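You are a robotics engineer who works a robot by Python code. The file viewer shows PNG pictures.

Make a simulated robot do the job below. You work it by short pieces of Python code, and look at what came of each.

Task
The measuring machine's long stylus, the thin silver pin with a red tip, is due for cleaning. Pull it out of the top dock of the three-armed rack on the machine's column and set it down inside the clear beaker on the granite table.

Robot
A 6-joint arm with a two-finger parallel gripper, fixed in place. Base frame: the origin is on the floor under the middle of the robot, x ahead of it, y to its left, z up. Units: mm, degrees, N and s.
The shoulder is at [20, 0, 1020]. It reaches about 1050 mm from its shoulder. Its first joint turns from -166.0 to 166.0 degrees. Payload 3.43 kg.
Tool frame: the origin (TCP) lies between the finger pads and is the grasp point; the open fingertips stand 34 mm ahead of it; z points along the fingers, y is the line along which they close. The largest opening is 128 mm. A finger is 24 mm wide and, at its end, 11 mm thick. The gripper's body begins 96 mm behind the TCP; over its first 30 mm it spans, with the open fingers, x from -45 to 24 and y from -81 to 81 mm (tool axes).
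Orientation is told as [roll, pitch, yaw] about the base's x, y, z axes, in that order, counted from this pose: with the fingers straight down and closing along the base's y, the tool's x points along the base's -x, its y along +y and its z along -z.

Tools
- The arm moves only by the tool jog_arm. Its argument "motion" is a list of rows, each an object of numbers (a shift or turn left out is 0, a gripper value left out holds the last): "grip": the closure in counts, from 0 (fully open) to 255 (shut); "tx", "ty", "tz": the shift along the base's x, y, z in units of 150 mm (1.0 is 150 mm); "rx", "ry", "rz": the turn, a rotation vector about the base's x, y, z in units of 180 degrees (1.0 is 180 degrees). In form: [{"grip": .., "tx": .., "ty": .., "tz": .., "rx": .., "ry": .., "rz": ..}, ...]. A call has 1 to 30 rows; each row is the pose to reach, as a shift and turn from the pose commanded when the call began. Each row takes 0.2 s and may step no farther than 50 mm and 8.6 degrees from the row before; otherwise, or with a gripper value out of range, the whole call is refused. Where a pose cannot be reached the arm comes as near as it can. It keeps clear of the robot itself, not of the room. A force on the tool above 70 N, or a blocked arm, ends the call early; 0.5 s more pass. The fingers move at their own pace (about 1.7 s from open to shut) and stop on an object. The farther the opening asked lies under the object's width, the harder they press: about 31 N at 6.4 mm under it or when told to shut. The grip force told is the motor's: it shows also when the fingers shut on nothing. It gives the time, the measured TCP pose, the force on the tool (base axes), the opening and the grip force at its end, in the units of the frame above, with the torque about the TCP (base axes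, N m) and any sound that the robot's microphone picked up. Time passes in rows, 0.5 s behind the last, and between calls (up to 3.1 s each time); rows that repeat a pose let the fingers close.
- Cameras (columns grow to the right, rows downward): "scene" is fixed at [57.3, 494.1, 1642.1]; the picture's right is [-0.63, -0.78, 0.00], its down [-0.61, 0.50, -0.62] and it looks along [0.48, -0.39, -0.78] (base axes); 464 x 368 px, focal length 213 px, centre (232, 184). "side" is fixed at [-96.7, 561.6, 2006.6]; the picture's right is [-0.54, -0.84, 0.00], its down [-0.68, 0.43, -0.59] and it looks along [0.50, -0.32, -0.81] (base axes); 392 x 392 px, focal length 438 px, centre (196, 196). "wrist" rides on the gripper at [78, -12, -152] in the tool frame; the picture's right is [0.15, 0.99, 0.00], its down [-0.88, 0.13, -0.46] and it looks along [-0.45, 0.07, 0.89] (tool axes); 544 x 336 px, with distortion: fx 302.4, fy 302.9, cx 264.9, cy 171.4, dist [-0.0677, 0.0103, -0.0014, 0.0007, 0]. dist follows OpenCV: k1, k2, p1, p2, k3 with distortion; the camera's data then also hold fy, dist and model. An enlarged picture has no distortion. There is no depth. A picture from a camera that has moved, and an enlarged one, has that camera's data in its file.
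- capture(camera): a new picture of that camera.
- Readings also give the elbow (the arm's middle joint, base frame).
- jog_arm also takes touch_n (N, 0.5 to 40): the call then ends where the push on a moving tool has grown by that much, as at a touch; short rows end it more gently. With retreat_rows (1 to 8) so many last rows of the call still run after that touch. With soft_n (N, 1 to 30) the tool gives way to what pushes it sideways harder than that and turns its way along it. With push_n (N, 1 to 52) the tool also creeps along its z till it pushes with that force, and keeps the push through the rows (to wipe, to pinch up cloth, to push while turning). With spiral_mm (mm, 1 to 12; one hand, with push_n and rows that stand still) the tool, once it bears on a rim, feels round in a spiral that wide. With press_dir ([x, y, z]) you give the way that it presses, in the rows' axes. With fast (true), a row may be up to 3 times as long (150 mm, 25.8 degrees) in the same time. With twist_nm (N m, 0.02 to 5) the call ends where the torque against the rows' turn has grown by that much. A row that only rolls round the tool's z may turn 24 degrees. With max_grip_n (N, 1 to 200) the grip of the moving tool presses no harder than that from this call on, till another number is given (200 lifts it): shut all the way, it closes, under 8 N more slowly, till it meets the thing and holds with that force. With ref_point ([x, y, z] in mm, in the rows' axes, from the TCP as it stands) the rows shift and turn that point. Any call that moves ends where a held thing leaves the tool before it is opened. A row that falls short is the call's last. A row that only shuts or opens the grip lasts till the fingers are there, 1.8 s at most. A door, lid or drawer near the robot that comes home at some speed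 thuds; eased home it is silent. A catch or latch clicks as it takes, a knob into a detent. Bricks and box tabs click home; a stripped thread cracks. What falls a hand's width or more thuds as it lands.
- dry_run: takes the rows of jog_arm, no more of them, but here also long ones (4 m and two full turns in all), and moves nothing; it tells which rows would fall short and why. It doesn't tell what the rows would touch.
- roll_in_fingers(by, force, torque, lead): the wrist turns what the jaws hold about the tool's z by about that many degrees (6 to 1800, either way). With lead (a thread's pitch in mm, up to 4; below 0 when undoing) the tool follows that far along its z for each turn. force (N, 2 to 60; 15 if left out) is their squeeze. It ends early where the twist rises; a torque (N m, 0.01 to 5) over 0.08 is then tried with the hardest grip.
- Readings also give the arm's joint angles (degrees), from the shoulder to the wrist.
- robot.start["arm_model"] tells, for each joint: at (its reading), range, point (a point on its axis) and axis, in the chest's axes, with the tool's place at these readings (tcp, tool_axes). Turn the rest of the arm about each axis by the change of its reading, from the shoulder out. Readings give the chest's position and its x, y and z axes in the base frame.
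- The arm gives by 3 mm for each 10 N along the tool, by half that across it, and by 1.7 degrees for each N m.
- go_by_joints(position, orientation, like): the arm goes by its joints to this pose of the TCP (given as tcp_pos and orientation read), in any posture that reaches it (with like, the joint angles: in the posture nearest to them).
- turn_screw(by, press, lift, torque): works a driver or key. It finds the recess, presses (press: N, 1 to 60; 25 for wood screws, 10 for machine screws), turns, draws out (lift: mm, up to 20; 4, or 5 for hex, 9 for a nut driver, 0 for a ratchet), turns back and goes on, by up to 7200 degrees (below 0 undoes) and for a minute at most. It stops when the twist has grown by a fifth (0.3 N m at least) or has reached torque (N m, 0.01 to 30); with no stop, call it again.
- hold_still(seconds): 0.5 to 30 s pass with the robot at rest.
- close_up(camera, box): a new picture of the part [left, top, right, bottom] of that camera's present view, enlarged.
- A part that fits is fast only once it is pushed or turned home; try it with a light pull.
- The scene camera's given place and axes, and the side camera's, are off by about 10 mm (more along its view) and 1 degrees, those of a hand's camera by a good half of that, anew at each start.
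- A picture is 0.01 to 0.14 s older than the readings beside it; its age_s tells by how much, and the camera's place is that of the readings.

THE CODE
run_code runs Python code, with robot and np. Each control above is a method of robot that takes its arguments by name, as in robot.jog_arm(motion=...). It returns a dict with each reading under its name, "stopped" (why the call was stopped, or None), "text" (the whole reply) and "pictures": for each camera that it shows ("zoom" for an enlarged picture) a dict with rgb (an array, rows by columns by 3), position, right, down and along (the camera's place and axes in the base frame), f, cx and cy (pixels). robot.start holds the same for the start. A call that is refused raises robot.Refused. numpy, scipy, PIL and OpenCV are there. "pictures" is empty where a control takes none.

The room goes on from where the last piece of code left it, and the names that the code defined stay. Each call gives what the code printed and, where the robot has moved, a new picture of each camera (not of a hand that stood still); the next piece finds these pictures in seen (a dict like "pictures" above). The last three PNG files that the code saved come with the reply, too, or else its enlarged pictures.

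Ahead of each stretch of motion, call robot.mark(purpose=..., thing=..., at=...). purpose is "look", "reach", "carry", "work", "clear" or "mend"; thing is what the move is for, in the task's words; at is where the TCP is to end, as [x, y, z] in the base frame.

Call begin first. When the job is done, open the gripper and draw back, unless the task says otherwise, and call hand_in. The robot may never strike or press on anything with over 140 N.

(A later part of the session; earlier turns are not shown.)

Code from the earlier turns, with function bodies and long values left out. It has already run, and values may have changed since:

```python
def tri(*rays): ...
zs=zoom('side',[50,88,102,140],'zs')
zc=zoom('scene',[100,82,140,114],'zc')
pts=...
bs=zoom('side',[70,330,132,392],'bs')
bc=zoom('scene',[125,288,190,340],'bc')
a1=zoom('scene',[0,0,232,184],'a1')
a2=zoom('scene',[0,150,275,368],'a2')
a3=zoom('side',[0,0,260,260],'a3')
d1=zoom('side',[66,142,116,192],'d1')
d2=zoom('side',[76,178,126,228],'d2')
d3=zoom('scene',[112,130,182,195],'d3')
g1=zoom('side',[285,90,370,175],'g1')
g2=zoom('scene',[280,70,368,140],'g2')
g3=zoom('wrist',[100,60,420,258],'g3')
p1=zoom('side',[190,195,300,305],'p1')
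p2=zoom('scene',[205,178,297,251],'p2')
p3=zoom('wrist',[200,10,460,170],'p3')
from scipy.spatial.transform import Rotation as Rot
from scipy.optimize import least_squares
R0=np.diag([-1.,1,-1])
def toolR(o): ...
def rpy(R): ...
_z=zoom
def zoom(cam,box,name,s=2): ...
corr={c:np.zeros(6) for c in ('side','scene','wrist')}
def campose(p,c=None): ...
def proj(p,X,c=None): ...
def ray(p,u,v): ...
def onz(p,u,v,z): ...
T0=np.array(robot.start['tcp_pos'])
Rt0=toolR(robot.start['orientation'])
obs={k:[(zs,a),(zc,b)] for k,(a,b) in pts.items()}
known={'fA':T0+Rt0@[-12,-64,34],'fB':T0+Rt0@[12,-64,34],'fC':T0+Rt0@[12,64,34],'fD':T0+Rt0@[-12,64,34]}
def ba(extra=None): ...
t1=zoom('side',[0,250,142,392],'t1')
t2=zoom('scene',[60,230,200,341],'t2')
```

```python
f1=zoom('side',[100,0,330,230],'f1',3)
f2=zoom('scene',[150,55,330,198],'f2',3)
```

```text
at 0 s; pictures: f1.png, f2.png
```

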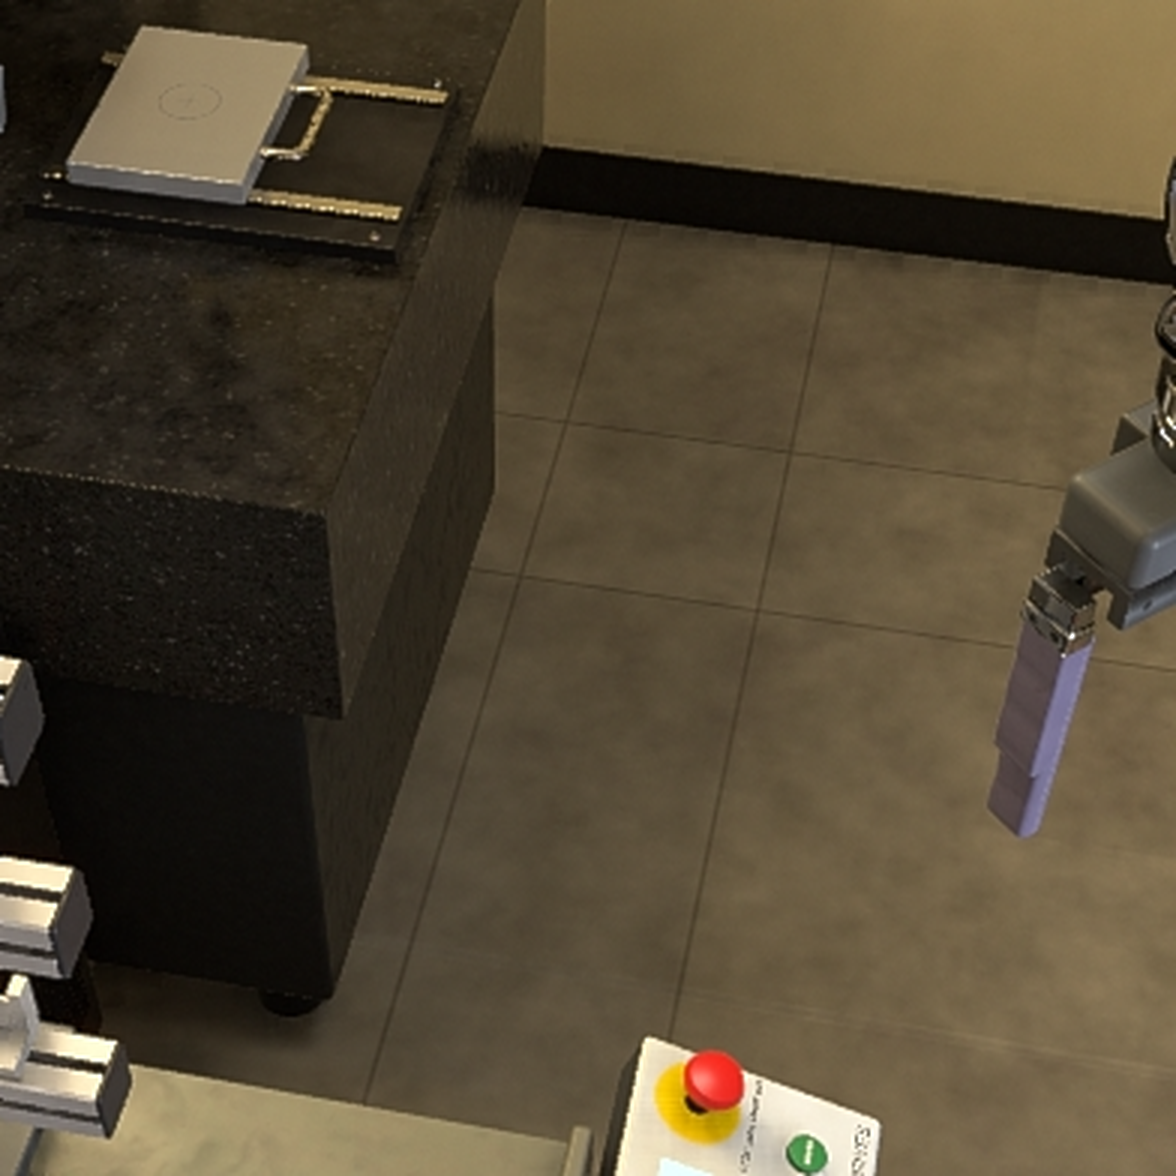

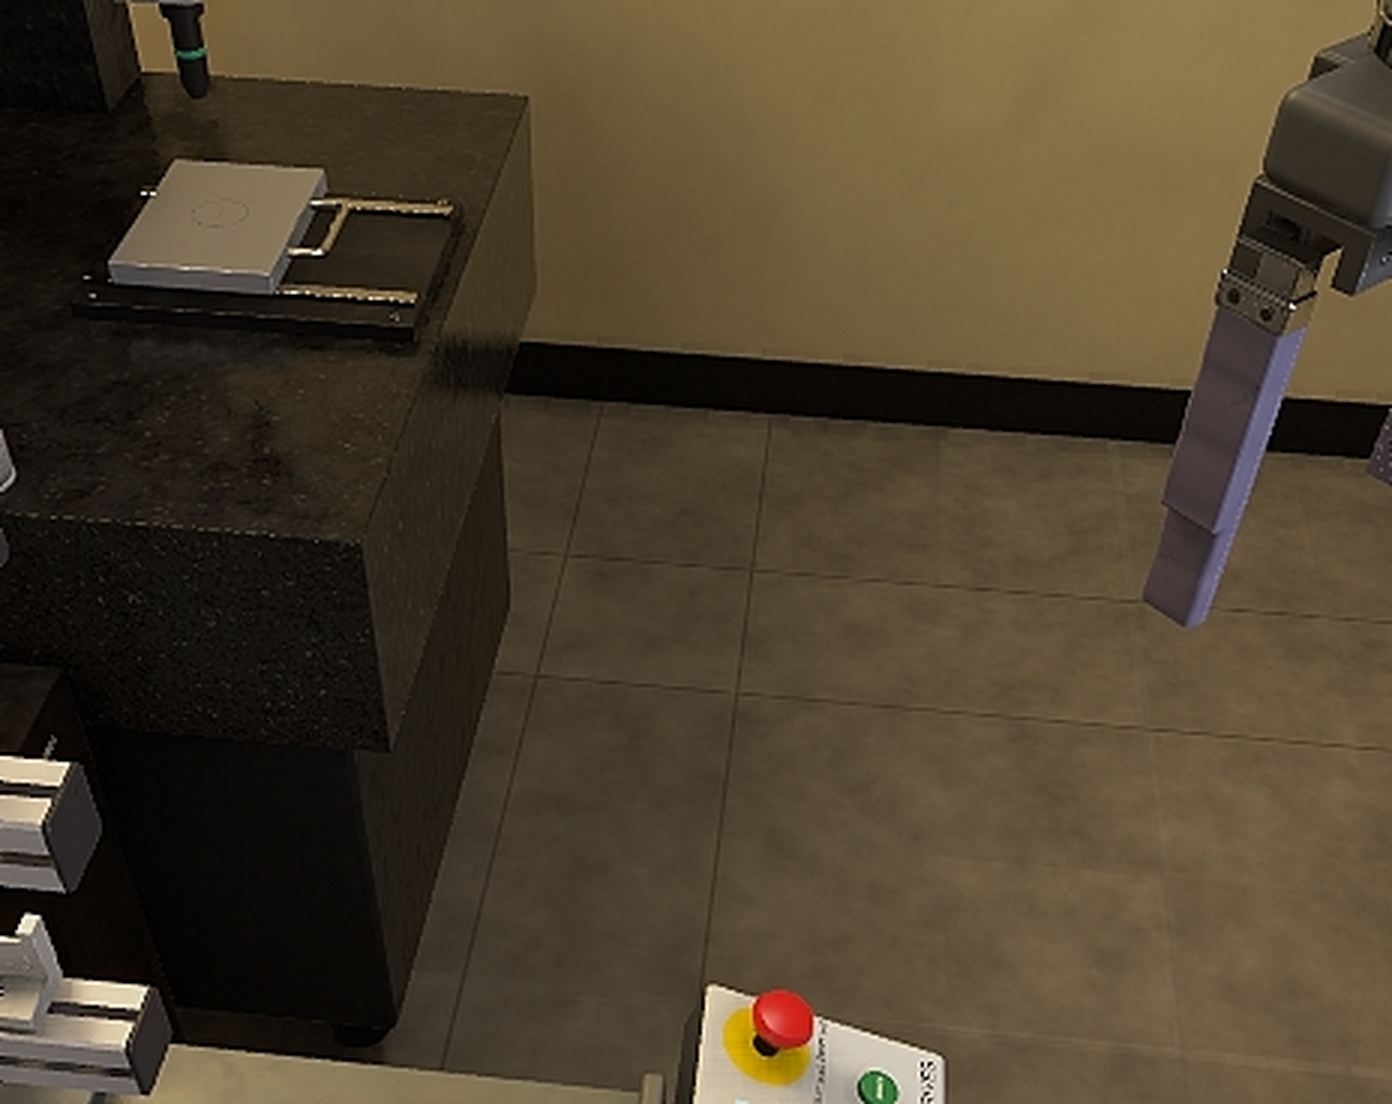

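```python
obs.update({'ins2':[(t1,(219.5,152)),(t2,(341.5,83))],'ins3':[(t1,(680.5,246)),(t2,(754,134))],'pball':[(t1,(184.5,365.5)),(t2,(294.5,283.5))],
'fl1':[(f1,(568,421)),(f2,(567,555))],'fl2':[(f1,(790,453)),(f2,(752,571))],'fl3':[(f1,(523,576)),(f2,(537,677))],'fl4':[(f1,(759,610)),(f2,(737,693))],
'st1':[(f1,(143,27)),(f2,(175,160))],'st2':[(f1,(307,45)),(f2,(325,169))],'st3':[(f1,(190,101)),(f2,(220,213))]})
def extra(X):
    r=[X[k][2]/1 for k in ('fl1','fl2','fl3','fl4')]
    r+=[(X['ins2'][2]-X['insert'][2])/.3,(X['ins3'][2]-X['insert'][2])/.3]
    a=X['ins2']-X['ins3'];b=X['insert']-X['ins3']
    r+=[a@b/np.linalg.norm(a)/0.3]
    return r
X=ba(extra)
a=X['ins2']-X['ins3'];b=X['ins3']-X['insert'];print(np.linalg.norm(a),np.linalg.norm(b),np.degrees(np.arctan2(a[1],a[0])),np.degrees(np.arctan2(b[1],b[0])))
U=a/np.linalg.norm(a);U[2]=0;V=np.array([U[1],-U[0],0]);Z=np.array([0,0,1.])
rim_s=[(198,480),(215,390),(245,333),(300,285),(390,260),(465,272),(520,320),(553,400),(545,480),(510,545),(440,603),(230,570)]
rim_c=[(248,380),(260,290),(305,200),(370,152),(440,137),(510,150),(565,205),(580,290),(553,385),(500,453),(440,492),(275,460)]
def rr(x): return [np.linalg.norm(onz(p,*uv,x[2])[:2]-x[:2])-x[3] for p,L in ((bs,rim_s),(bc,rim_c)) for uv in L]
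s=least_squares(rr,[280,600,900,40]);print('rim',s.x,np.array(s.fun))
bot_s=[(300,580),(332,478),(377,432),(440,403),(480,399),(535,410),(623,540),(590,650),(520,715),(430,738)]
bot_c=[(381,420),(390,350),(437,277),(490,239),(525,228),(668,350),(640,450),(570,530),(490,555)]
def rb(x): return [np.linalg.norm(onz(p,*uv,x[2])[:2]-x[:2])-x[3] for p,L in ((bs,bot_s),(bc,bot_c)) for uv in L]
s2=least_squares(rb,[280,600,800,40]);print('bot',s2.x,np.array(s2.fun))
B=X['ball']
def loc(P): return np.array([(P-B)@U,(P-B)@V,P[2]])
for k in pts: print(k,loc(X[k]))
# silhouette of cover in (u,z) plane
for p,L in ((a1,[(0,333),(250,190),(490,47)]),(a3,[(75,480),(180,305),(298,100)])):
    for uv in L:
        o,d=ray(p,*uv); print('cam',loc(o),'dir u,v,z',np.round([d@U,d@V,d[2]],3).tolist(),'dz/du',d[2]/(d@U))
```

```text
cost 23.416162151401338 203
side [1.07, -5.78, 6.06, -0.24, -0.12, 0.46]
scene [-0.66, 0.41, 10.49, 0.74, -0.15, -1.32]
wrist [-1.66, 8.92, 3.69, -0.51, 0.29, 0.27]
ball [ 687.1  366.2 1334.9] [3.  3.  1.7]
Lpost_nl [ 657.7  425.3 1349.3] [3.  3.2 1.7]
Lpost_nr [ 653.   420.2 1349.1] [3.  3.2 1.7]
Lpost_fl [ 665.8  417.3 1349.6] [3.  3.2 1.7]
Lpost_fr [ 661.8  412.1 1349.1] [3.  3.2 1.7]
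Rpost_nl [ 633.9  400.6 1349.1] [2.9 3.1 1.7]
Rpost_nr [ 628.9  395.7 1349.2] [2.8 3.  1.7]
Rpost_fl [ 641.6  392.5 1349.5] [2.9 3.1 1.7]
Rpost_fr [ 636.9  387.6 1349.3] [2.8 3.  1.7]
screw [ 635.4  418.3 1315.5] [2.9 3.2 1.7]
base_r [ 627.6  396.4 1315. ] [2.9 3.  1.7]
base_l [ 656.3  425.8 1315. ] [3.  3.2 1.8]
insert [279.1 648.4 793.1] [3.7 4.1 6.1]
spout [260.1 627.7 897.4] [3.4 3.9 5.1]
screw2 [ 635.5  418.2 1172. ] [3.  3.2 2.3]
screw3 [ 635.4  418.2 1024.5] [3.  3.2 3.1]
disp1 [481.9  69.2 807. ] [2.2 1.7 4.1]
disp2 [457.8  45.2 797.1] [2.2 1.7 4.1]
disp3 [361.9 140.8 796.4] [1.9 1.7 3.9]
disp4 [385.9 164.6 807.4] [2.  1.8 3.9]
green [444.8 -20.8 783.1] [2.1 1.8 4.2]
down [334.8  81.9 781.8] [1.9 1.6 3.9]
fA [ 342.1 -117.1 1248.9] [0.5 0.5 0.6]
fB [ 318.7 -117.1 1249.2] [0.5 0.5 0.6]
fC [ 319.2   11.6 1249.4] [0.5 0.5 0.7]
fD [ 342.4   11.6 1249.2] [0.5 0.5 0.7]
gs [ 307.9  -81.6 1387.5] [0.8 0.8 0.9]
ins2 [652.  648.6 793.1] [5.3 4.5 6.1]
ins3 [466.  462.  793.1] [3.8 3.2 6.1]
pball [538.8 705.9 808.4] [5.9 4.9 9. ]
fl1 [1897.2 -831.1   -0. ] [9.8 8.5 1. ]
fl2 [ 1680.7 -1044.3     0. ] [8.9 8.1 1. ]
fl3 [1678.8 -613.8   -0. ] [8.3 7.3 1. ]
fl4 [1465.2 -830.8    0. ] [7.5 6.7 1. ]
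st1 [1731.3 -221.5  851. ] [15.5  8.2  8.8]
st2 [1620.  -334.   851.9] [14.5  8.6  8.7]
st3 [1601.6 -201.7  850.8] [14.3  7.8  8.6]
263.4503613487389 263.9880253269501 45.08257891425956 -44.923992840035716
rim [290.4 602.5 886.3  34.8] [-0.2 -0.5  0.4  0.5 -0.2  0.1 -0.6 -0.2 -0.1 -0.3 -0.5  0.1 -0.4 -0.6
  1.   0.4 -0.7 -0.3  0.4  0.4  0.5  0.3  0.2  0.3]
bot [288.8 602.1 795.1  33.6] [-0.   0.7  0.6  0.3 -0.  -0.2 -0.1 -0.5 -0.4  0.3 -1.1 -0.  -0.1 -0.2
 -0.4  0.7 -0.2  0.4  0.5]
ball [   0.     0.  1334.9]
Lpost_nl [  21.   -62.5 1349.3]
Lpost_nr [  14.1  -62.3 1349.1]
Lpost_fl [  21.1  -51.1 1349.6]
Lpost_fr [  14.6  -50.3 1349.1]
Rpost_nl [ -13.2  -62.  1349.1]
Rpost_nr [ -20.2  -62.  1349.2]
Rpost_fl [ -13.5  -50.8 1349.5]
Rpost_fr [ -20.3  -50.6 1349.3]
screw [   0.4  -73.4 1315.5]
base_r [ -20.6  -63.5 1315. ]
base_l [  20.4  -63.9 1315. ]
cam [-352.9 -530.2 1633.6] dir u,v,z [0.77, 0.554, -0.316] dz/du -0.4099619121268153
cam [-352.9 -530.2 1633.6] dir u,v,z [0.644, 0.717, -0.266] dz/du -0.4132089071124041
cam [-352.9 -530.2 1633.6] dir u,v,z [0.475, 0.858, -0.196] dz/du -0.41200731105098615
cam [-414.4 -684.7 2005.1] dir u,v,z [0.487, 0.516, -0.705] dz/du -1.4466743837250786
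cam [-414.4 -684.7 2005.1] dir u,v,z [0.439, 0.633, -0.638] dz/du -1.4537231184298227
cam [-414.4 -684.7 2005.1] dir u,v,z [0.374, 0.752, -0.543] dz/du -1.451090282632931
at 0 s; pictures: none, as the robot has not moved
```

```python
am=robot.start['arm_model'];CH=np.array(robot.start['chest position'])
def fk(q):
    R=np.eye(3);t=np.zeros(3);P=[]
    for i in range(7):
        ax=np.array(am['axis'][i]);p=np.array(am['point'][i]);P.append(R@p+t+CH)
        if np.linalg.norm(ax)<.5: continue
        Ri=Rot.from_rotvec(ax/np.linalg.norm(ax)*np.radians(q[i]-am['at'][i])).as_matrix()
        t=t+R@(p-Ri@p);R=R@Ri
    return R@np.array(am['tcp'])+t+CH,R@np.array(am['tool_axes']).T,P
def ik(T,R,q0):
    def r(q):
        t,Rr,_=fk(q);return np.r_[t-T,300*Rot.from_matrix(Rr@R.T).as_rotvec(),q[2]]
    s=least_squares(r,q0);return s.x,s.cost
cmdT=T0.copy();cmdR=Rt0.copy()
def rows_for(poses):
    out=[]
    for T,R,g in poses:
        d=(T-cmdT)/150;w=Rot.from_matrix(R@cmdR.T).as_rotvec()/np.pi
        r=dict(tx=d[0],ty=d[1],tz=d[2],rx=w[0],ry=w[1],rz=w[2]);r={k:float(v) for k,v in r.items()}
        if g is not None:r['grip']=int(round(g))
        out.append(r)
    return out
def ease(n,a=0.25):
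    t=(np.arange(n)+.5)/n;v=np.minimum(1,np.minimum(t,1-t)/a);v=np.sin(v*np.pi/2);return np.cumsum(v)/v.sum()
def bez(P,s):
    P=[np.array(p,float) for p in P]
    while len(P)>1:P=[(1-s)*a+s*b for a,b in zip(P,P[1:])]
    return P[0]
def slerp(A,B,s):return Rot.from_rotvec(s*Rot.from_matrix(B@A.T).as_rotvec()).as_matrix()@A
def steps(poses):
    L=[(cmdT,cmdR,0)]+list(poses)
    return max(np.linalg.norm(a[0]-b[0]) for a,b in zip(L,L[1:])),max(np.degrees(Rot.from_matrix(a[1]@b[1].T).magnitude()) for a,b in zip(L,L[1:]))
def go(poses,**kw):
    global cmdT,cmdR,last
    last=robot.jog_arm(motion=rows_for(poses),**kw);print(last['text'])
    if last['stopped']: cmdT=np.array(last['tcp_pos']);cmdR=toolR(last['orientation'])
    else: cmdT=np.array(poses[-1][0]);cmdR=poses[-1][1]
    return last
al=np.radians(40)
zt=np.sin(al)*U-np.cos(al)*V;n=np.cos(al)*U+np.sin(al)*V
Rg=np.array([-n,np.cross(zt,-n),zt]).T
Tg=B-17*n+(26-34)*zt
Tp=Tg-70*zt
print(Rg.round(2).tolist(),rpy(Rg),Tg,Tp)
S=ease(20)
poses=[(bez([cmdT,(cmdT+Tp-130*zt)/2,Tp-130*zt,Tp],s),slerp(cmdR,Rg,min(1,s/0.9)),175*min(1,s/0.8)) for s in S]
print(steps(poses))
q=np.array(am['at'])
for T,R,g in poses+[(Tg,Rg,0),(Tg+20*V,Rg,0),(Tg+35*Z,Rg,0)]:
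    q,c=ik(T,R,q);print(T,loc(T+34*R[:,2]),q,round(c,2))
print(robot.dry_run(motion=rows_for(poses))['text'])
print('arm end',loc(onz(a3,313,391,1305)),loc(onz(a3,300,425,1305)))
```

```text
[[-1.0, 0.0, -0.09], [-0.09, -0.0, 1.0], [-0.0, 1.0, 0.0]] [90.  -0.   5.1] [ 670.9  356.8 1334.9] [ 677.1  287.  1334.9]
(np.float64(37.05674914098457), np.float64(6.108930527076306))
[ 335.7  -49.8 1283.9] [-542.2   44.6 1249.9] [  9.7 -15.2  -0.   93.7   1.  101.5  -9.4] 0.0
[ 350.6  -41.  1286.1] [-524.4   47.7 1252.2] [  9.8 -13.    0.   91.6   3.7 102.   -9.1] 0.0
[ 373.7  -27.4 1289.4] [-496.8   52.6 1255.7] [ 10.   -9.5   0.   88.2   8.1 102.8  -8.6] 0.0
[ 402.5  -10.2 1293.6] [-462.1   58.5 1260.5] [ 10.1  -5.1  -0.   84.   13.5 103.6  -7.7] 0.0
[ 433.9    8.9 1298.1] [-424.1   64.6 1266.1] [ 10.1  -0.4   0.   79.5  19.7 104.5  -6.6] 0.0
[ 464.9   28.4 1302.6] [-386.3   70.3 1271.9] [ 10.1   4.3  -0.   75.   25.9 105.2  -5.2] 0.0
[ 494.8   48.  1306.9] [-349.2   75.2 1278. ] [  9.8   8.9  -0.   70.6  32.1 105.7  -3.7] 0.0
[ 523.3   67.8 1311.1] [-313.1   79.2 1284.2] [  9.5  13.3  -0.   66.5  38.4 105.8  -2.2] 0.0
[ 550.2   87.8 1315. ] [-278.2   82.1 1290.5] [  9.   17.5  -0.   62.7  44.7 105.6  -0.7] 0.0
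[ 575.3  108.  1318.7] [-244.6   83.6 1296.9] [  8.4  21.5  -0.   59.3  50.9 105.    0.7] 0.0
[ 598.2  128.5 1322.1] [-212.5   83.7 1303.2] [  7.6  25.2  -0.   56.5  57.  104.1   1.8] 0.0
[ 618.8  149.3 1325.2] [-182.1   82.1 1309.3] [  6.7  28.4   0.   54.3  63.1 102.8   2.5] 0.0
[ 636.7  170.4 1327.9] [-153.6   78.6 1315.3] [  5.6  31.3   0.   52.9  69.  101.2   2.6] 0.0
[ 651.7  192.  1330.2] [-127.1   73.1 1321.1] [ 4.3 33.7  0.  52.4 74.8 99.5  2.1] 0.0
[ 663.5  213.9 1332.1] [-102.8   65.3 1326.5] [ 2.8 35.5  0.  52.8 80.6 97.7  0.9] 0.0
[ 671.8  236.  1333.5] [ -81.1   55.2 1331.5] [ 1.2 36.9 -0.  54.  86.4 96.  -1.1] 0.0
[ 676.3  256.3 1334.4] [ -63.7   43.9 1334.4] [-0.5 37.7  0.  54.7 89.8 94.5 -2.4] 0.0
[ 677.6  272.7 1334.8] [ -51.1   33.3 1334.8] [-1.9 38.1  0.  54.  89.9 93.2 -2.1] 0.0
[ 677.4  283.3 1334.9] [ -43.7   25.6 1334.9] [-2.8 38.1 -0.  53.9 89.9 92.3 -2. ] 0.0
[ 677.1  287.  1334.9] [ -41.3   22.8 1334.9] [-3.1 38.1 -0.  53.9 89.9 92.  -2. ] 0.0
[ 670.9  356.8 1334.9] [   3.7  -30.8 1334.9] [-9.  38.4 -0.  53.5 90.1 86.1 -1.9] 0.0
[ 685.1  342.6 1334.9] [   3.7  -10.8 1334.9] [-7.7 41.  -0.  48.9 90.  87.4  0. ] 0.0
[ 670.9  356.8 1369.9] [   3.7  -30.8 1369.9] [-9.  39.3  0.  46.9 89.7 86.1  3.8] 0.0
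every row is in reach
arm end [ -64.9  -56.1 1305. ] [ -67.   -90.3 1305. ]
at 0 s; pictures: scene, wrist, side
```

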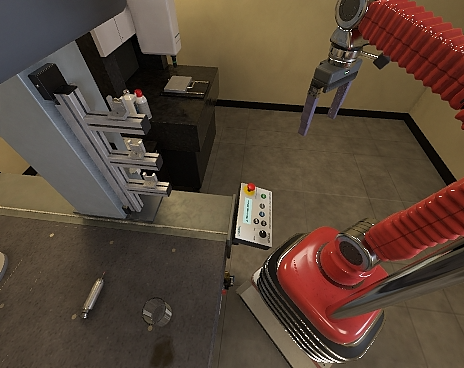

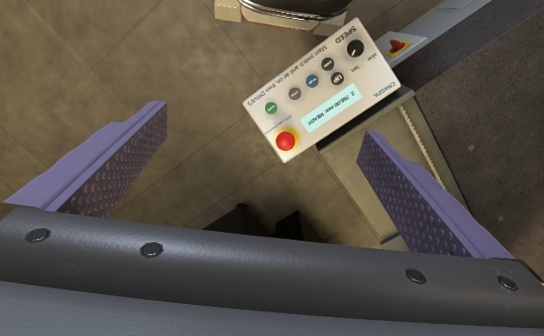

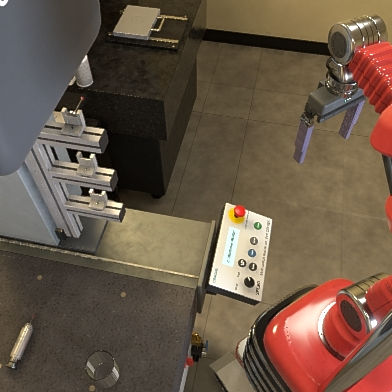

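```python
robot.mark(purpose='reach',thing='long stylus in the top dock',at=Tg.round(1).tolist())
go(poses)
w1=zoom('wrist',[170,40,370,164],'w1')
s1=zoom('side',[50,70,140,160],'s1')
c1=zoom('scene',[100,65,180,128],'c1')
T1=np.array(last['tcp_pos']);R1=toolR(last['orientation'])
```

```text
time: 5.2
tcp_pos: [676.7, 287.2, 1333.3]
orientation: [89.8, 0.1, 5.3]
contact_force: [0.5, -0.2, 0.3]
torque: [-0.03, 0.03, 0.01]
opening: 40.0
gripper_force: 0.0
joint angles: [-3.1, 38.2, 0.0, 53.5, 89.7, 92.2, -1.7]
elbow: [297.1, 15.6, 1311.2]
joints allow a turn about the tool's z of: [170.0, -170.0]
chest position: [0.7, -0.1, 1019.0]
chest axes: [[1.0, 0.0, -0.0005], [0.0, 1.0, 0.0], [0.0005, 0.0, 1.0]]
at 5 s; pictures: scene, wrist, side, w1.png, s1.png, c1.png
```

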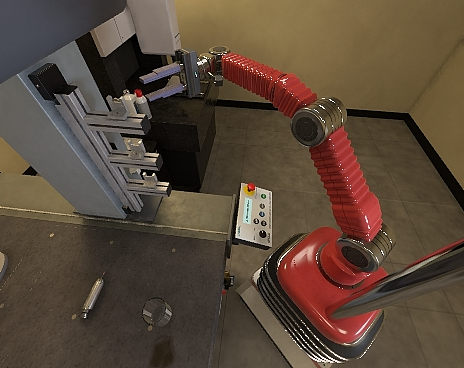

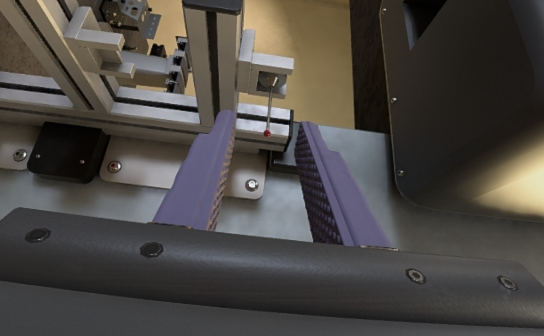

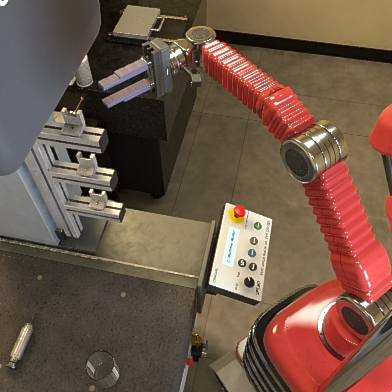

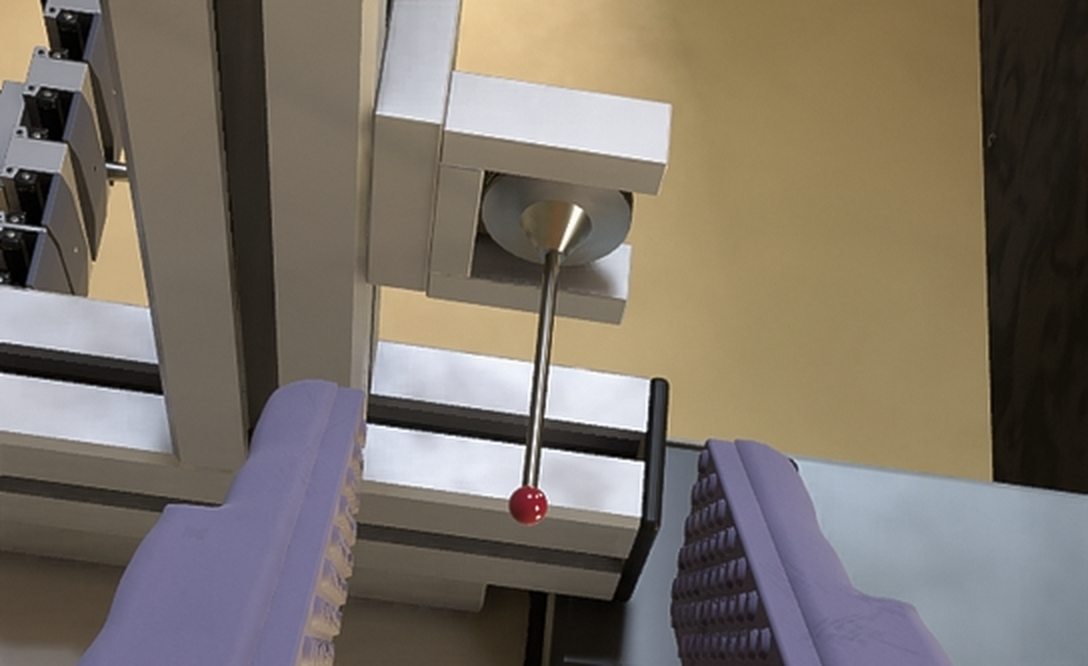

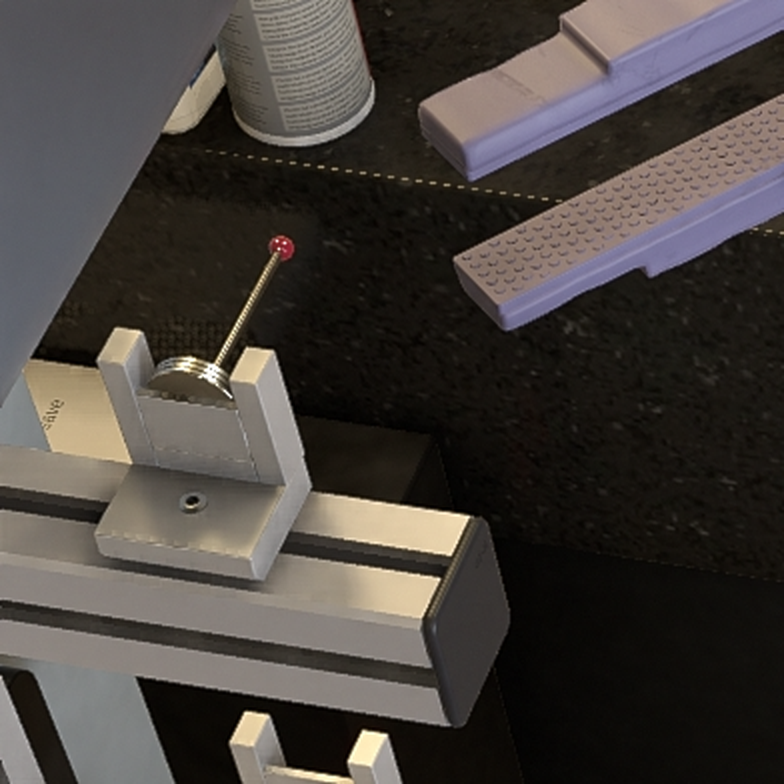

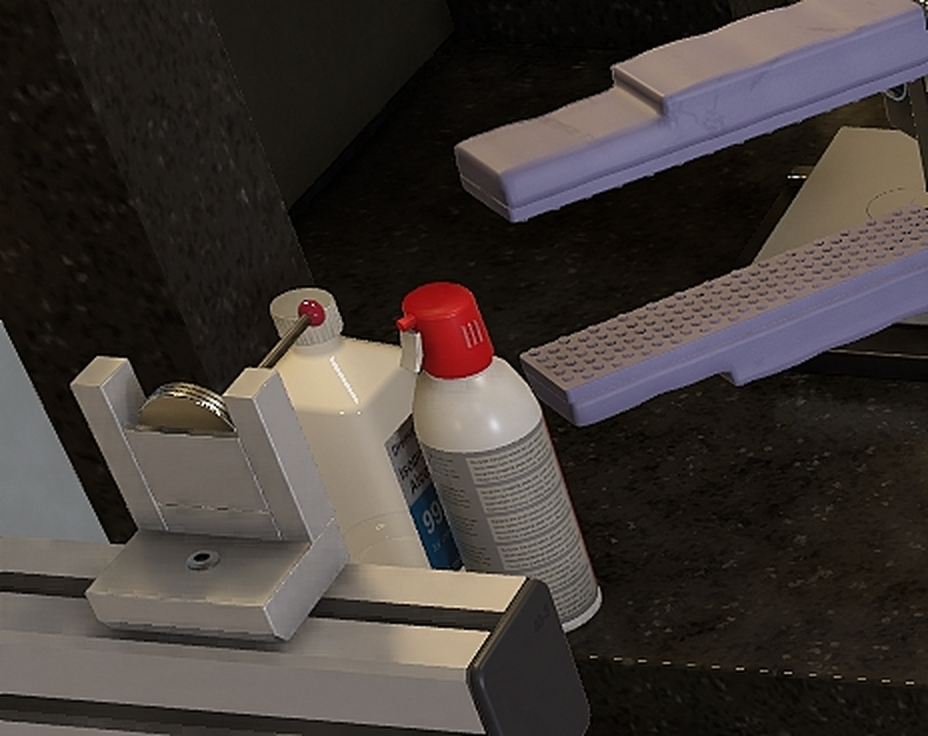

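```python
obs['ball'].append((w1,(529,505)))
obs['Rpost_nr'].append((w1,(671,104)));obs['Rpost_fr'].append((w1,(667,164)));obs['Rpost_fl'].append((w1,(657,194)))
obs['Lpost_fr'].append((w1,(627,299)));obs['Lpost_fl'].append((w1,(620,324)))
obs['hA']=[(s1,(453,258)),(c1,(520,355))];known['hA']=T1+R1@[-12,-20,34]
obs['hB']=[(s1,(501,304)),(c1,(568,391)),(w1,(364,390))];known['hB']=T1+R1@[12,-20,34]
obs['hC']=[(s1,(470,181)),(c1,(513,222)),(w1,(706,440))];known['hC']=T1+R1@[12,20,34]
X=ba(extra)
B=X['ball']
for k in pts: print(k,loc(X[k]))
def onu(p,u,v,uu=0):
    o,d=ray(p,u,v);return o+d*(uu-(o-B)@U)/(d@U)
print('cone end',loc(onu(w1,553,251)),'cone base',loc(onu(w1,519,215)),loc(onu(w1,591,226)),'disc',loc(onu(w1,482,208)),loc(onu(w1,629,230)))
print('ball in tool',R1.T@(B-T1))
w1b=zoom('wrist',[230,50,320,106],'w1b')
```

```text
cost 29.49033310655829 240
side [4.22, -2.76, 7.13, -0.04, -0.28, 0.5]
scene [1.52, 1.34, 10.81, 0.9, -0.32, -1.25]
wrist [-1.74, 8.33, 4.17, -0.71, 0.26, 0.28]
ball [ 685.1  366.  1337.2] [0.5 0.5 0.4]
Lpost_nl [ 655.1  425.  1351.7] [1.  0.5 0.7]
Lpost_nr [ 650.5  419.9 1351.5] [1.  0.5 0.7]
Lpost_fl [ 663.6  417.  1351.8] [0.5 0.5 0.4]
Lpost_fr [ 658.7  411.9 1351.8] [0.5 0.5 0.4]
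Rpost_nl [ 631.5  400.4 1351.4] [1.  0.5 0.7]
Rpost_nr [ 625.9  395.6 1351.9] [0.5 0.5 0.4]
Rpost_fl [ 639.2  392.3 1351.8] [0.5 0.5 0.4]
Rpost_fr [ 634.3  387.4 1351.8] [0.5 0.5 0.4]
screw [ 633.2  418.1 1317.8] [1.  0.5 0.7]
base_r [ 625.3  396.2 1317.4] [1.1 0.5 0.8]
base_l [ 653.9  425.5 1317.5] [1.1 0.5 0.8]
insert [279.3 647.1 797.5] [1.7 1.  4.2]
spout [260.2 626.4 900.7] [1.6 0.9 3.7]
screw2 [ 633.3  418.  1175.3] [1.  0.6 1.1]
screw3 [ 633.3  418.1 1029. ] [1.1 0.6 1.5]
disp1 [483.8  68.9 807.7] [1.6 1.3 2.7]
disp2 [459.8  45.  797.7] [1.6 1.4 2.7]
disp3 [363.8 140.5 796.7] [1.4 1.1 2.5]
disp4 [387.8 164.2 807.8] [1.4 1.1 2.5]
green [446.9 -20.9 783.7] [1.6 1.6 2.9]
down [336.8  81.6 782.1] [1.3 1.2 2.5]
fA [ 342.2 -117.1 1249.1] [0.4 0.5 0.5]
fB [ 318.8 -117.1 1249.3] [0.4 0.5 0.5]
fC [ 319.4   11.3 1249.4] [0.5 0.5 0.7]
fD [ 342.5   11.3 1249.2] [0.5 0.5 0.6]
gs [ 307.2  -81.5 1387.6] [0.6 0.7 0.7]
ins2 [651.3 647.9 797.5] [3.1 1.3 4.2]
ins3 [465.8 461.5 797.5] [2.4 1.  4.2]
pball [537.7 704.6 813.8] [4.4 1.8 7.7]
fl1 [1909.5 -833.7   -0. ] [6.9 5.7 1. ]
fl2 [ 1691.6 -1047.      0. ] [6.3 5.9 1. ]
fl3 [1689.4 -615.6   -0. ] [5.8 4.8 1. ]
fl4 [1474.7 -832.6    0. ] [5.3 4.9 1. ]
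st1 [1732.2 -220.1  856.9] [14.2  6.4  8.1]
st2 [1621.4 -332.8  857. ] [13.3  7.2  8.1]
st3 [1602.5 -200.5  856.2] [13.1  6.2  8. ]
hA [ 685.1  322.1 1312.6] [0.6 0.5 0.5]
hB [ 661.4  319.6 1312.7] [0.4 0.4 0.4]
hC [ 661.8  320.1 1354.4] [0.4 0.4 0.4]
ball [   0.     0.  1337.2]
Lpost_nl [  20.6  -62.8 1351.7]
Lpost_nr [  13.7  -62.6 1351.5]
Lpost_fl [  20.9  -51.2 1351.8]
Lpost_fr [  13.8  -51.1 1351.8]
Rpost_nl [ -13.5  -62.2 1351.4]
Rpost_nr [ -20.9  -62.8 1351.9]
Rpost_fl [ -13.8  -51.  1351.8]
Rpost_fr [ -20.7  -51.1 1351.8]
screw [   0.2  -73.5 1317.8]
base_r [ -20.9  -63.6 1317.4]
base_l [  20.   -64.1 1317.5]
cone end [   0.   -48.1 1337.1] cone base [  -0.   -54.4 1330.8] [   0.   -54.4 1343. ] disc [  -0.   -54.7 1324.6] [  -0.   -54.7 1349.4]
ball in tool [-15.6   4.2  77.7]
at 5 s; pictures: w1b.png
```

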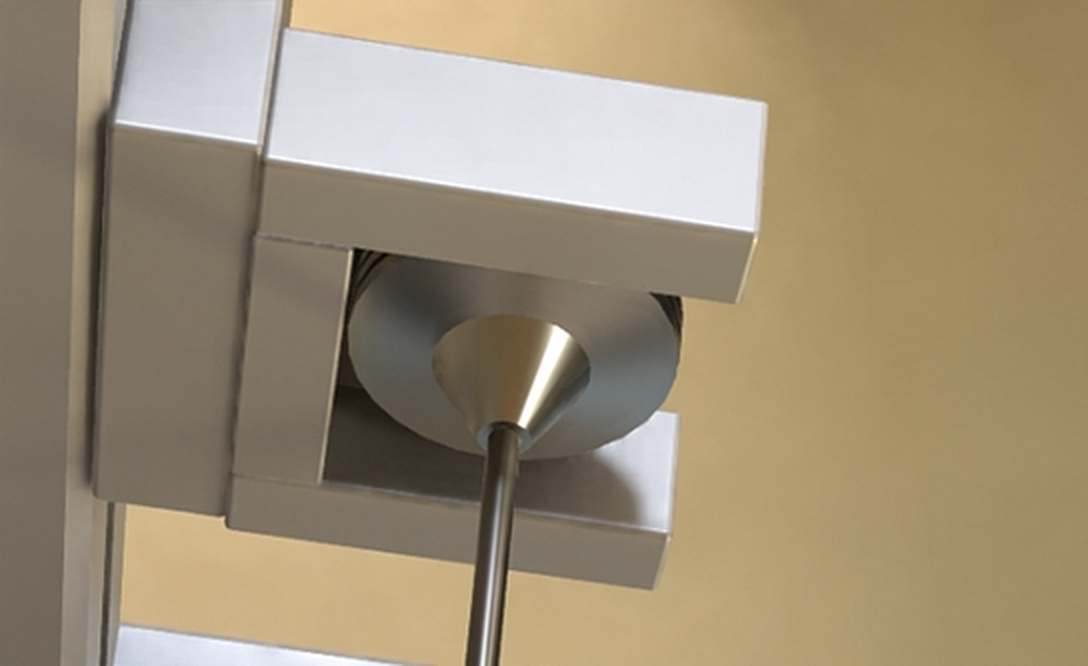

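```python
Tg=B-17*n+(30-34)*zt
off=cmdT-T1
A=cmdT.copy();E=Tg+off
poses=[(bez([A,A+(E-A)*np.array([.5,.5,1]),E],s),Rg,175+40*s) for s in ease(8,0.4)]
print(Tg,steps(poses))
robot.mark(purpose='reach',thing='long stylus in the top dock',at=Tg.round(1).tolist())
go(poses)
T2=np.array(last['tcp_pos']);R2=toolR(last['orientation'])
print('ball in tool',R2.T@(B-T2), R2.T@(B-40*V-T2))
w2=zoom('wrist',[170,70,370,230],'w2')
s2=zoom('side',[50,80,120,150],'s2')
c2=zoom('scene',[100,72,160,120],'c2')
```

```text
[ 668.5  360.6 1337.2] (np.float64(12.945376666792292), np.float64(7.371490249271137e-08))
time: 7.1
tcp_pos: [668.7, 359.8, 1338.1]
orientation: [90.1, -0.2, 5.1]
contact_force: [-0.4, 0.5, -0.1]
torque: [-0.02, 0.03, 0.0]
opening: 20.0
gripper_force: 0.1
joint angles: [-9.3, 38.2, 0.0, 53.2, 90.2, 85.8, -1.5]
elbow: [289.9, 47.3, 1305.9]
joints allow a turn about the tool's z of: [170.0, -170.0]
chest position: [0.7, -0.1, 1019.0]
chest axes: [[1.0, 0.0, -0.0005], [0.0, 1.0, 0.0], [0.0005, 0.0, 1.0]]
ball in tool [-16.9  -1.    4.8] [ 8.8 -1.  35.4]
at 7 s; pictures: scene, wrist, side, w2.png, s2.png, c2.png
```

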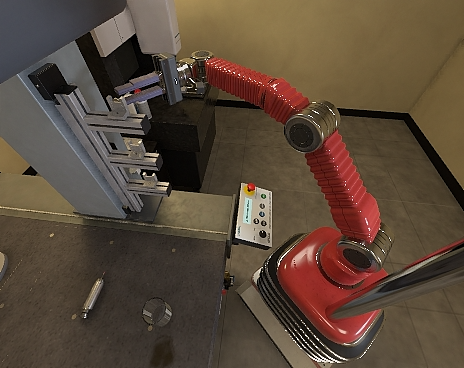

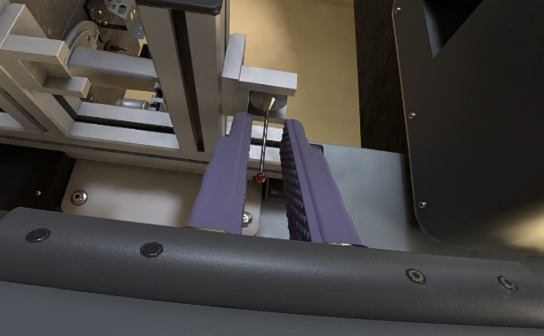

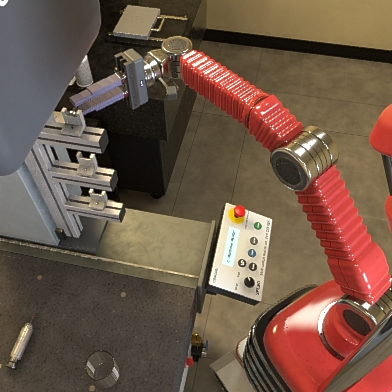

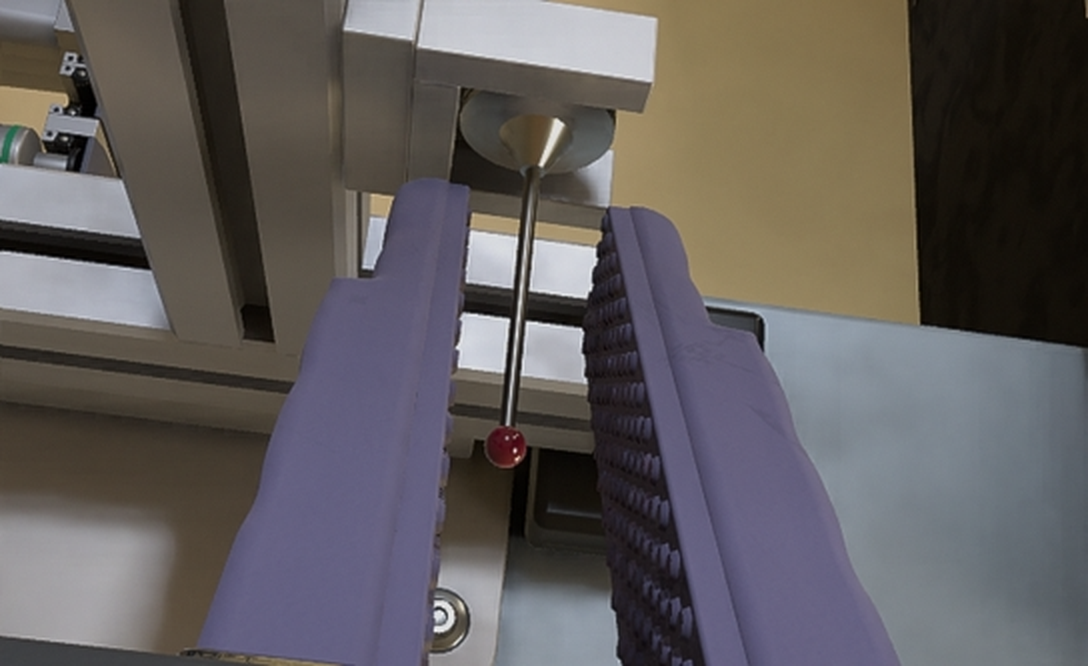

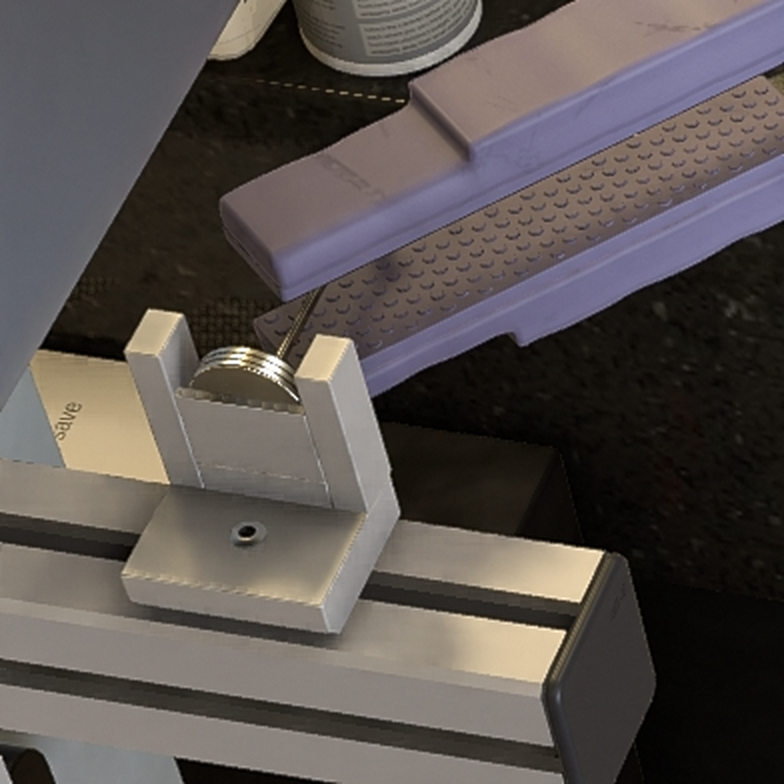

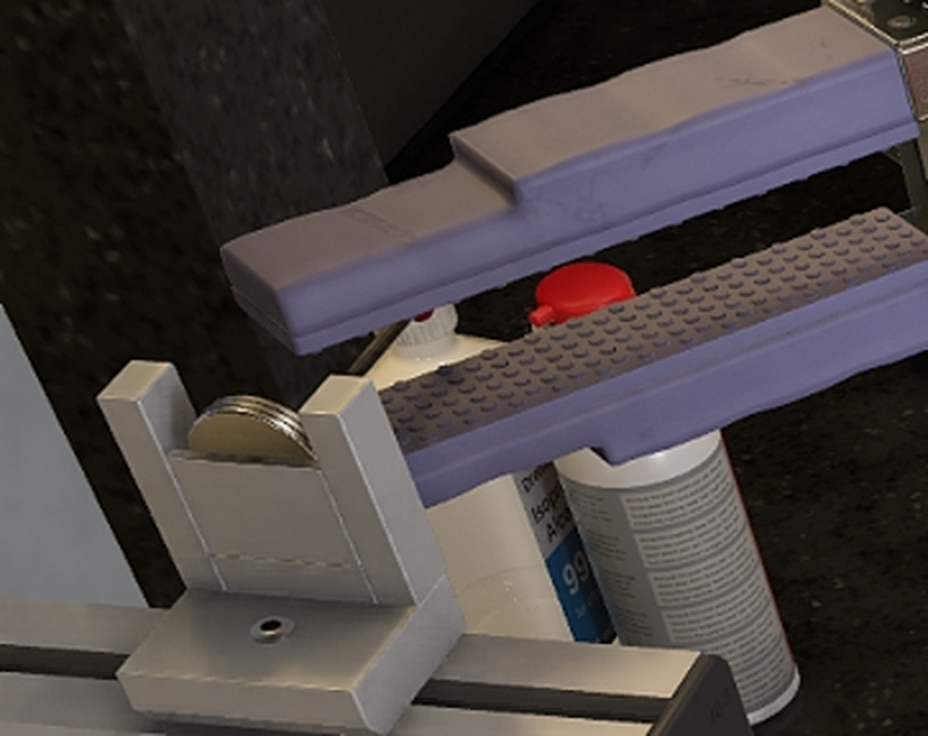

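```python
print(proj(w2,B),proj(w2,B-48*V),proj(w2,T2+R2@[12,0,34]))
E=cmdT+np.array([0,0,-1.0])
go([(E,Rg,235),(E,Rg,255),(E,Rg,255)])
w3=zoom('wrist',[170,70,370,230],'w3')
s3=zoom('side',[50,80,120,150],'s3')
```

```text
[507.  440.6] [535.2 160.5] [540.3 187.4]
time: 8.5
tcp_pos: [669.9, 359.5, 1338.0]
orientation: [90.1, -0.2, 5.1]
contact_force: [0.4, -1.0, -0.4]
mean force: [-0.11, -0.42, 0.0]
torque: [0.0, 0.02, -0.01]
opening: 0.9
gripper_force: 31.4
joint angles: [-9.3, 38.2, 0.0, 53.2, 90.2, 85.8, -1.5]
elbow: [289.9, 47.3, 1305.9]
joints allow a turn about the tool's z of: [170.0, -170.0]
chest position: [0.7, -0.1, 1019.0]
chest axes: [[1.0, 0.0, -0.0005], [0.0, 1.0, 0.0], [0.0005, 0.0, 1.0]]
heard: pop
at 9 s; pictures: scene, wrist, side, w3.png, s3.png
```

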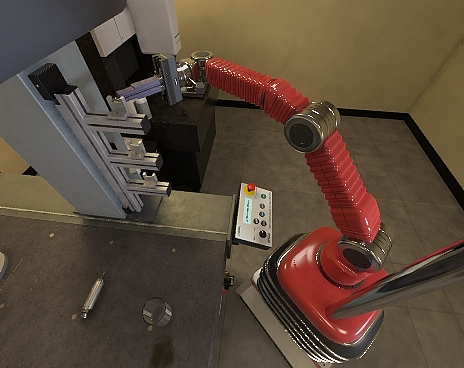

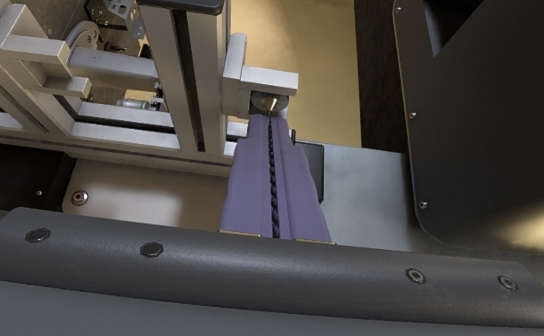

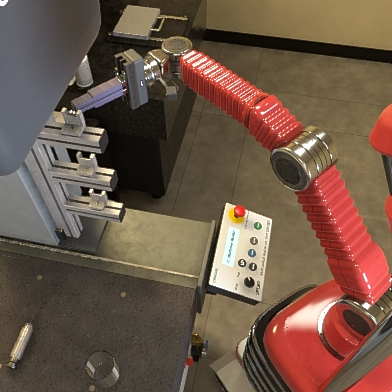

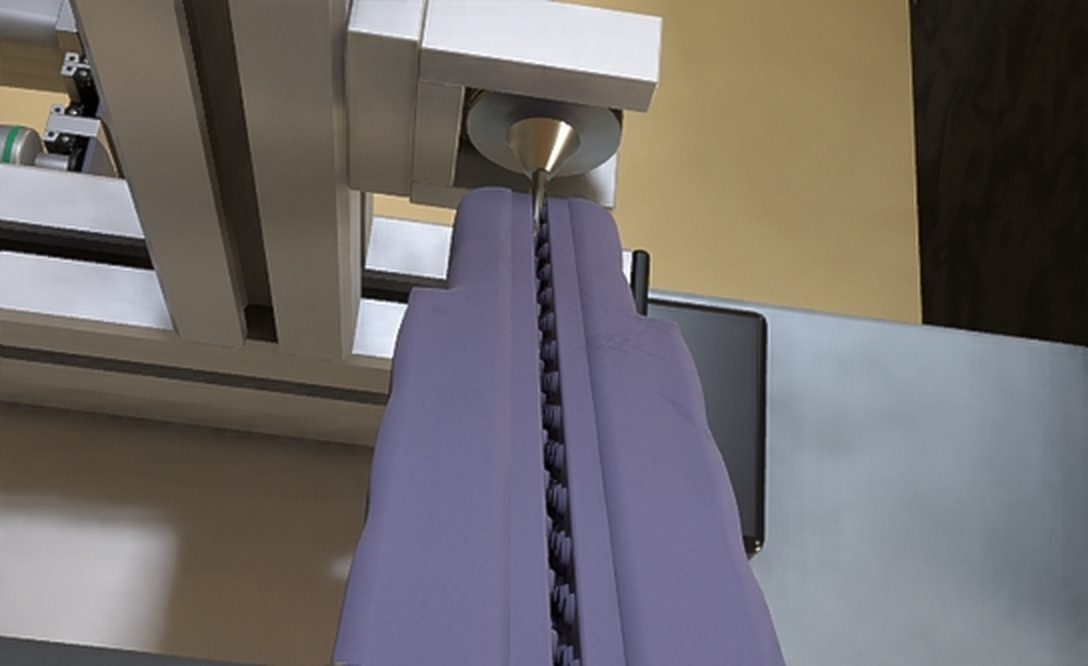

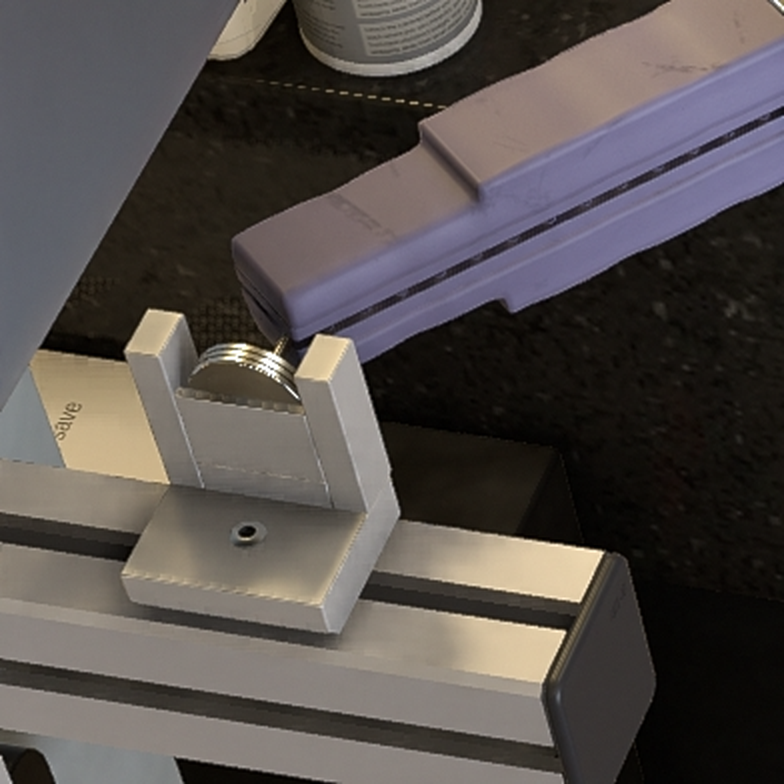

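```python
T3=np.array(last['tcp_pos'])
A=cmdT.copy();E=A+22*V+np.array([0,0,0.5])
robot.mark(purpose='work',thing='pull the long stylus out of the top dock',at=E.round(1).tolist())
go([(A+(E-A)*s,Rg,255) for s in ease(6,0.3)],touch_n=15)
w4=zoom('wrist',[170,60,370,184],'w4')
s4=zoom('side',[50,70,120,140],'s4')
c4=zoom('scene',[100,72,160,120],'c4')
```

```text
time: 10.1
tcp_pos: [683.8, 344.0, 1337.4]
orientation: [90.1, -0.1, 5.1]
contact_force: [0.1, -0.7, 0.3]
torque: [-0.02, 0.0, 0.03]
opening: 0.9
gripper_force: 30.9
joint angles: [-7.8, 41.1, 0.0, 48.0, 90.1, 87.3, 0.8]
elbow: [310.4, 39.0, 1289.5]
joints allow a turn about the tool's z of: [170.0, -170.0]
chest position: [0.7, -0.1, 1019.0]
chest axes: [[1.0, 0.0, -0.0005], [0.0, 1.0, 0.0], [0.0005, 0.0, 1.0]]
at 10 s; pictures: scene, wrist, side, w4.png, s4.png, c4.png
```

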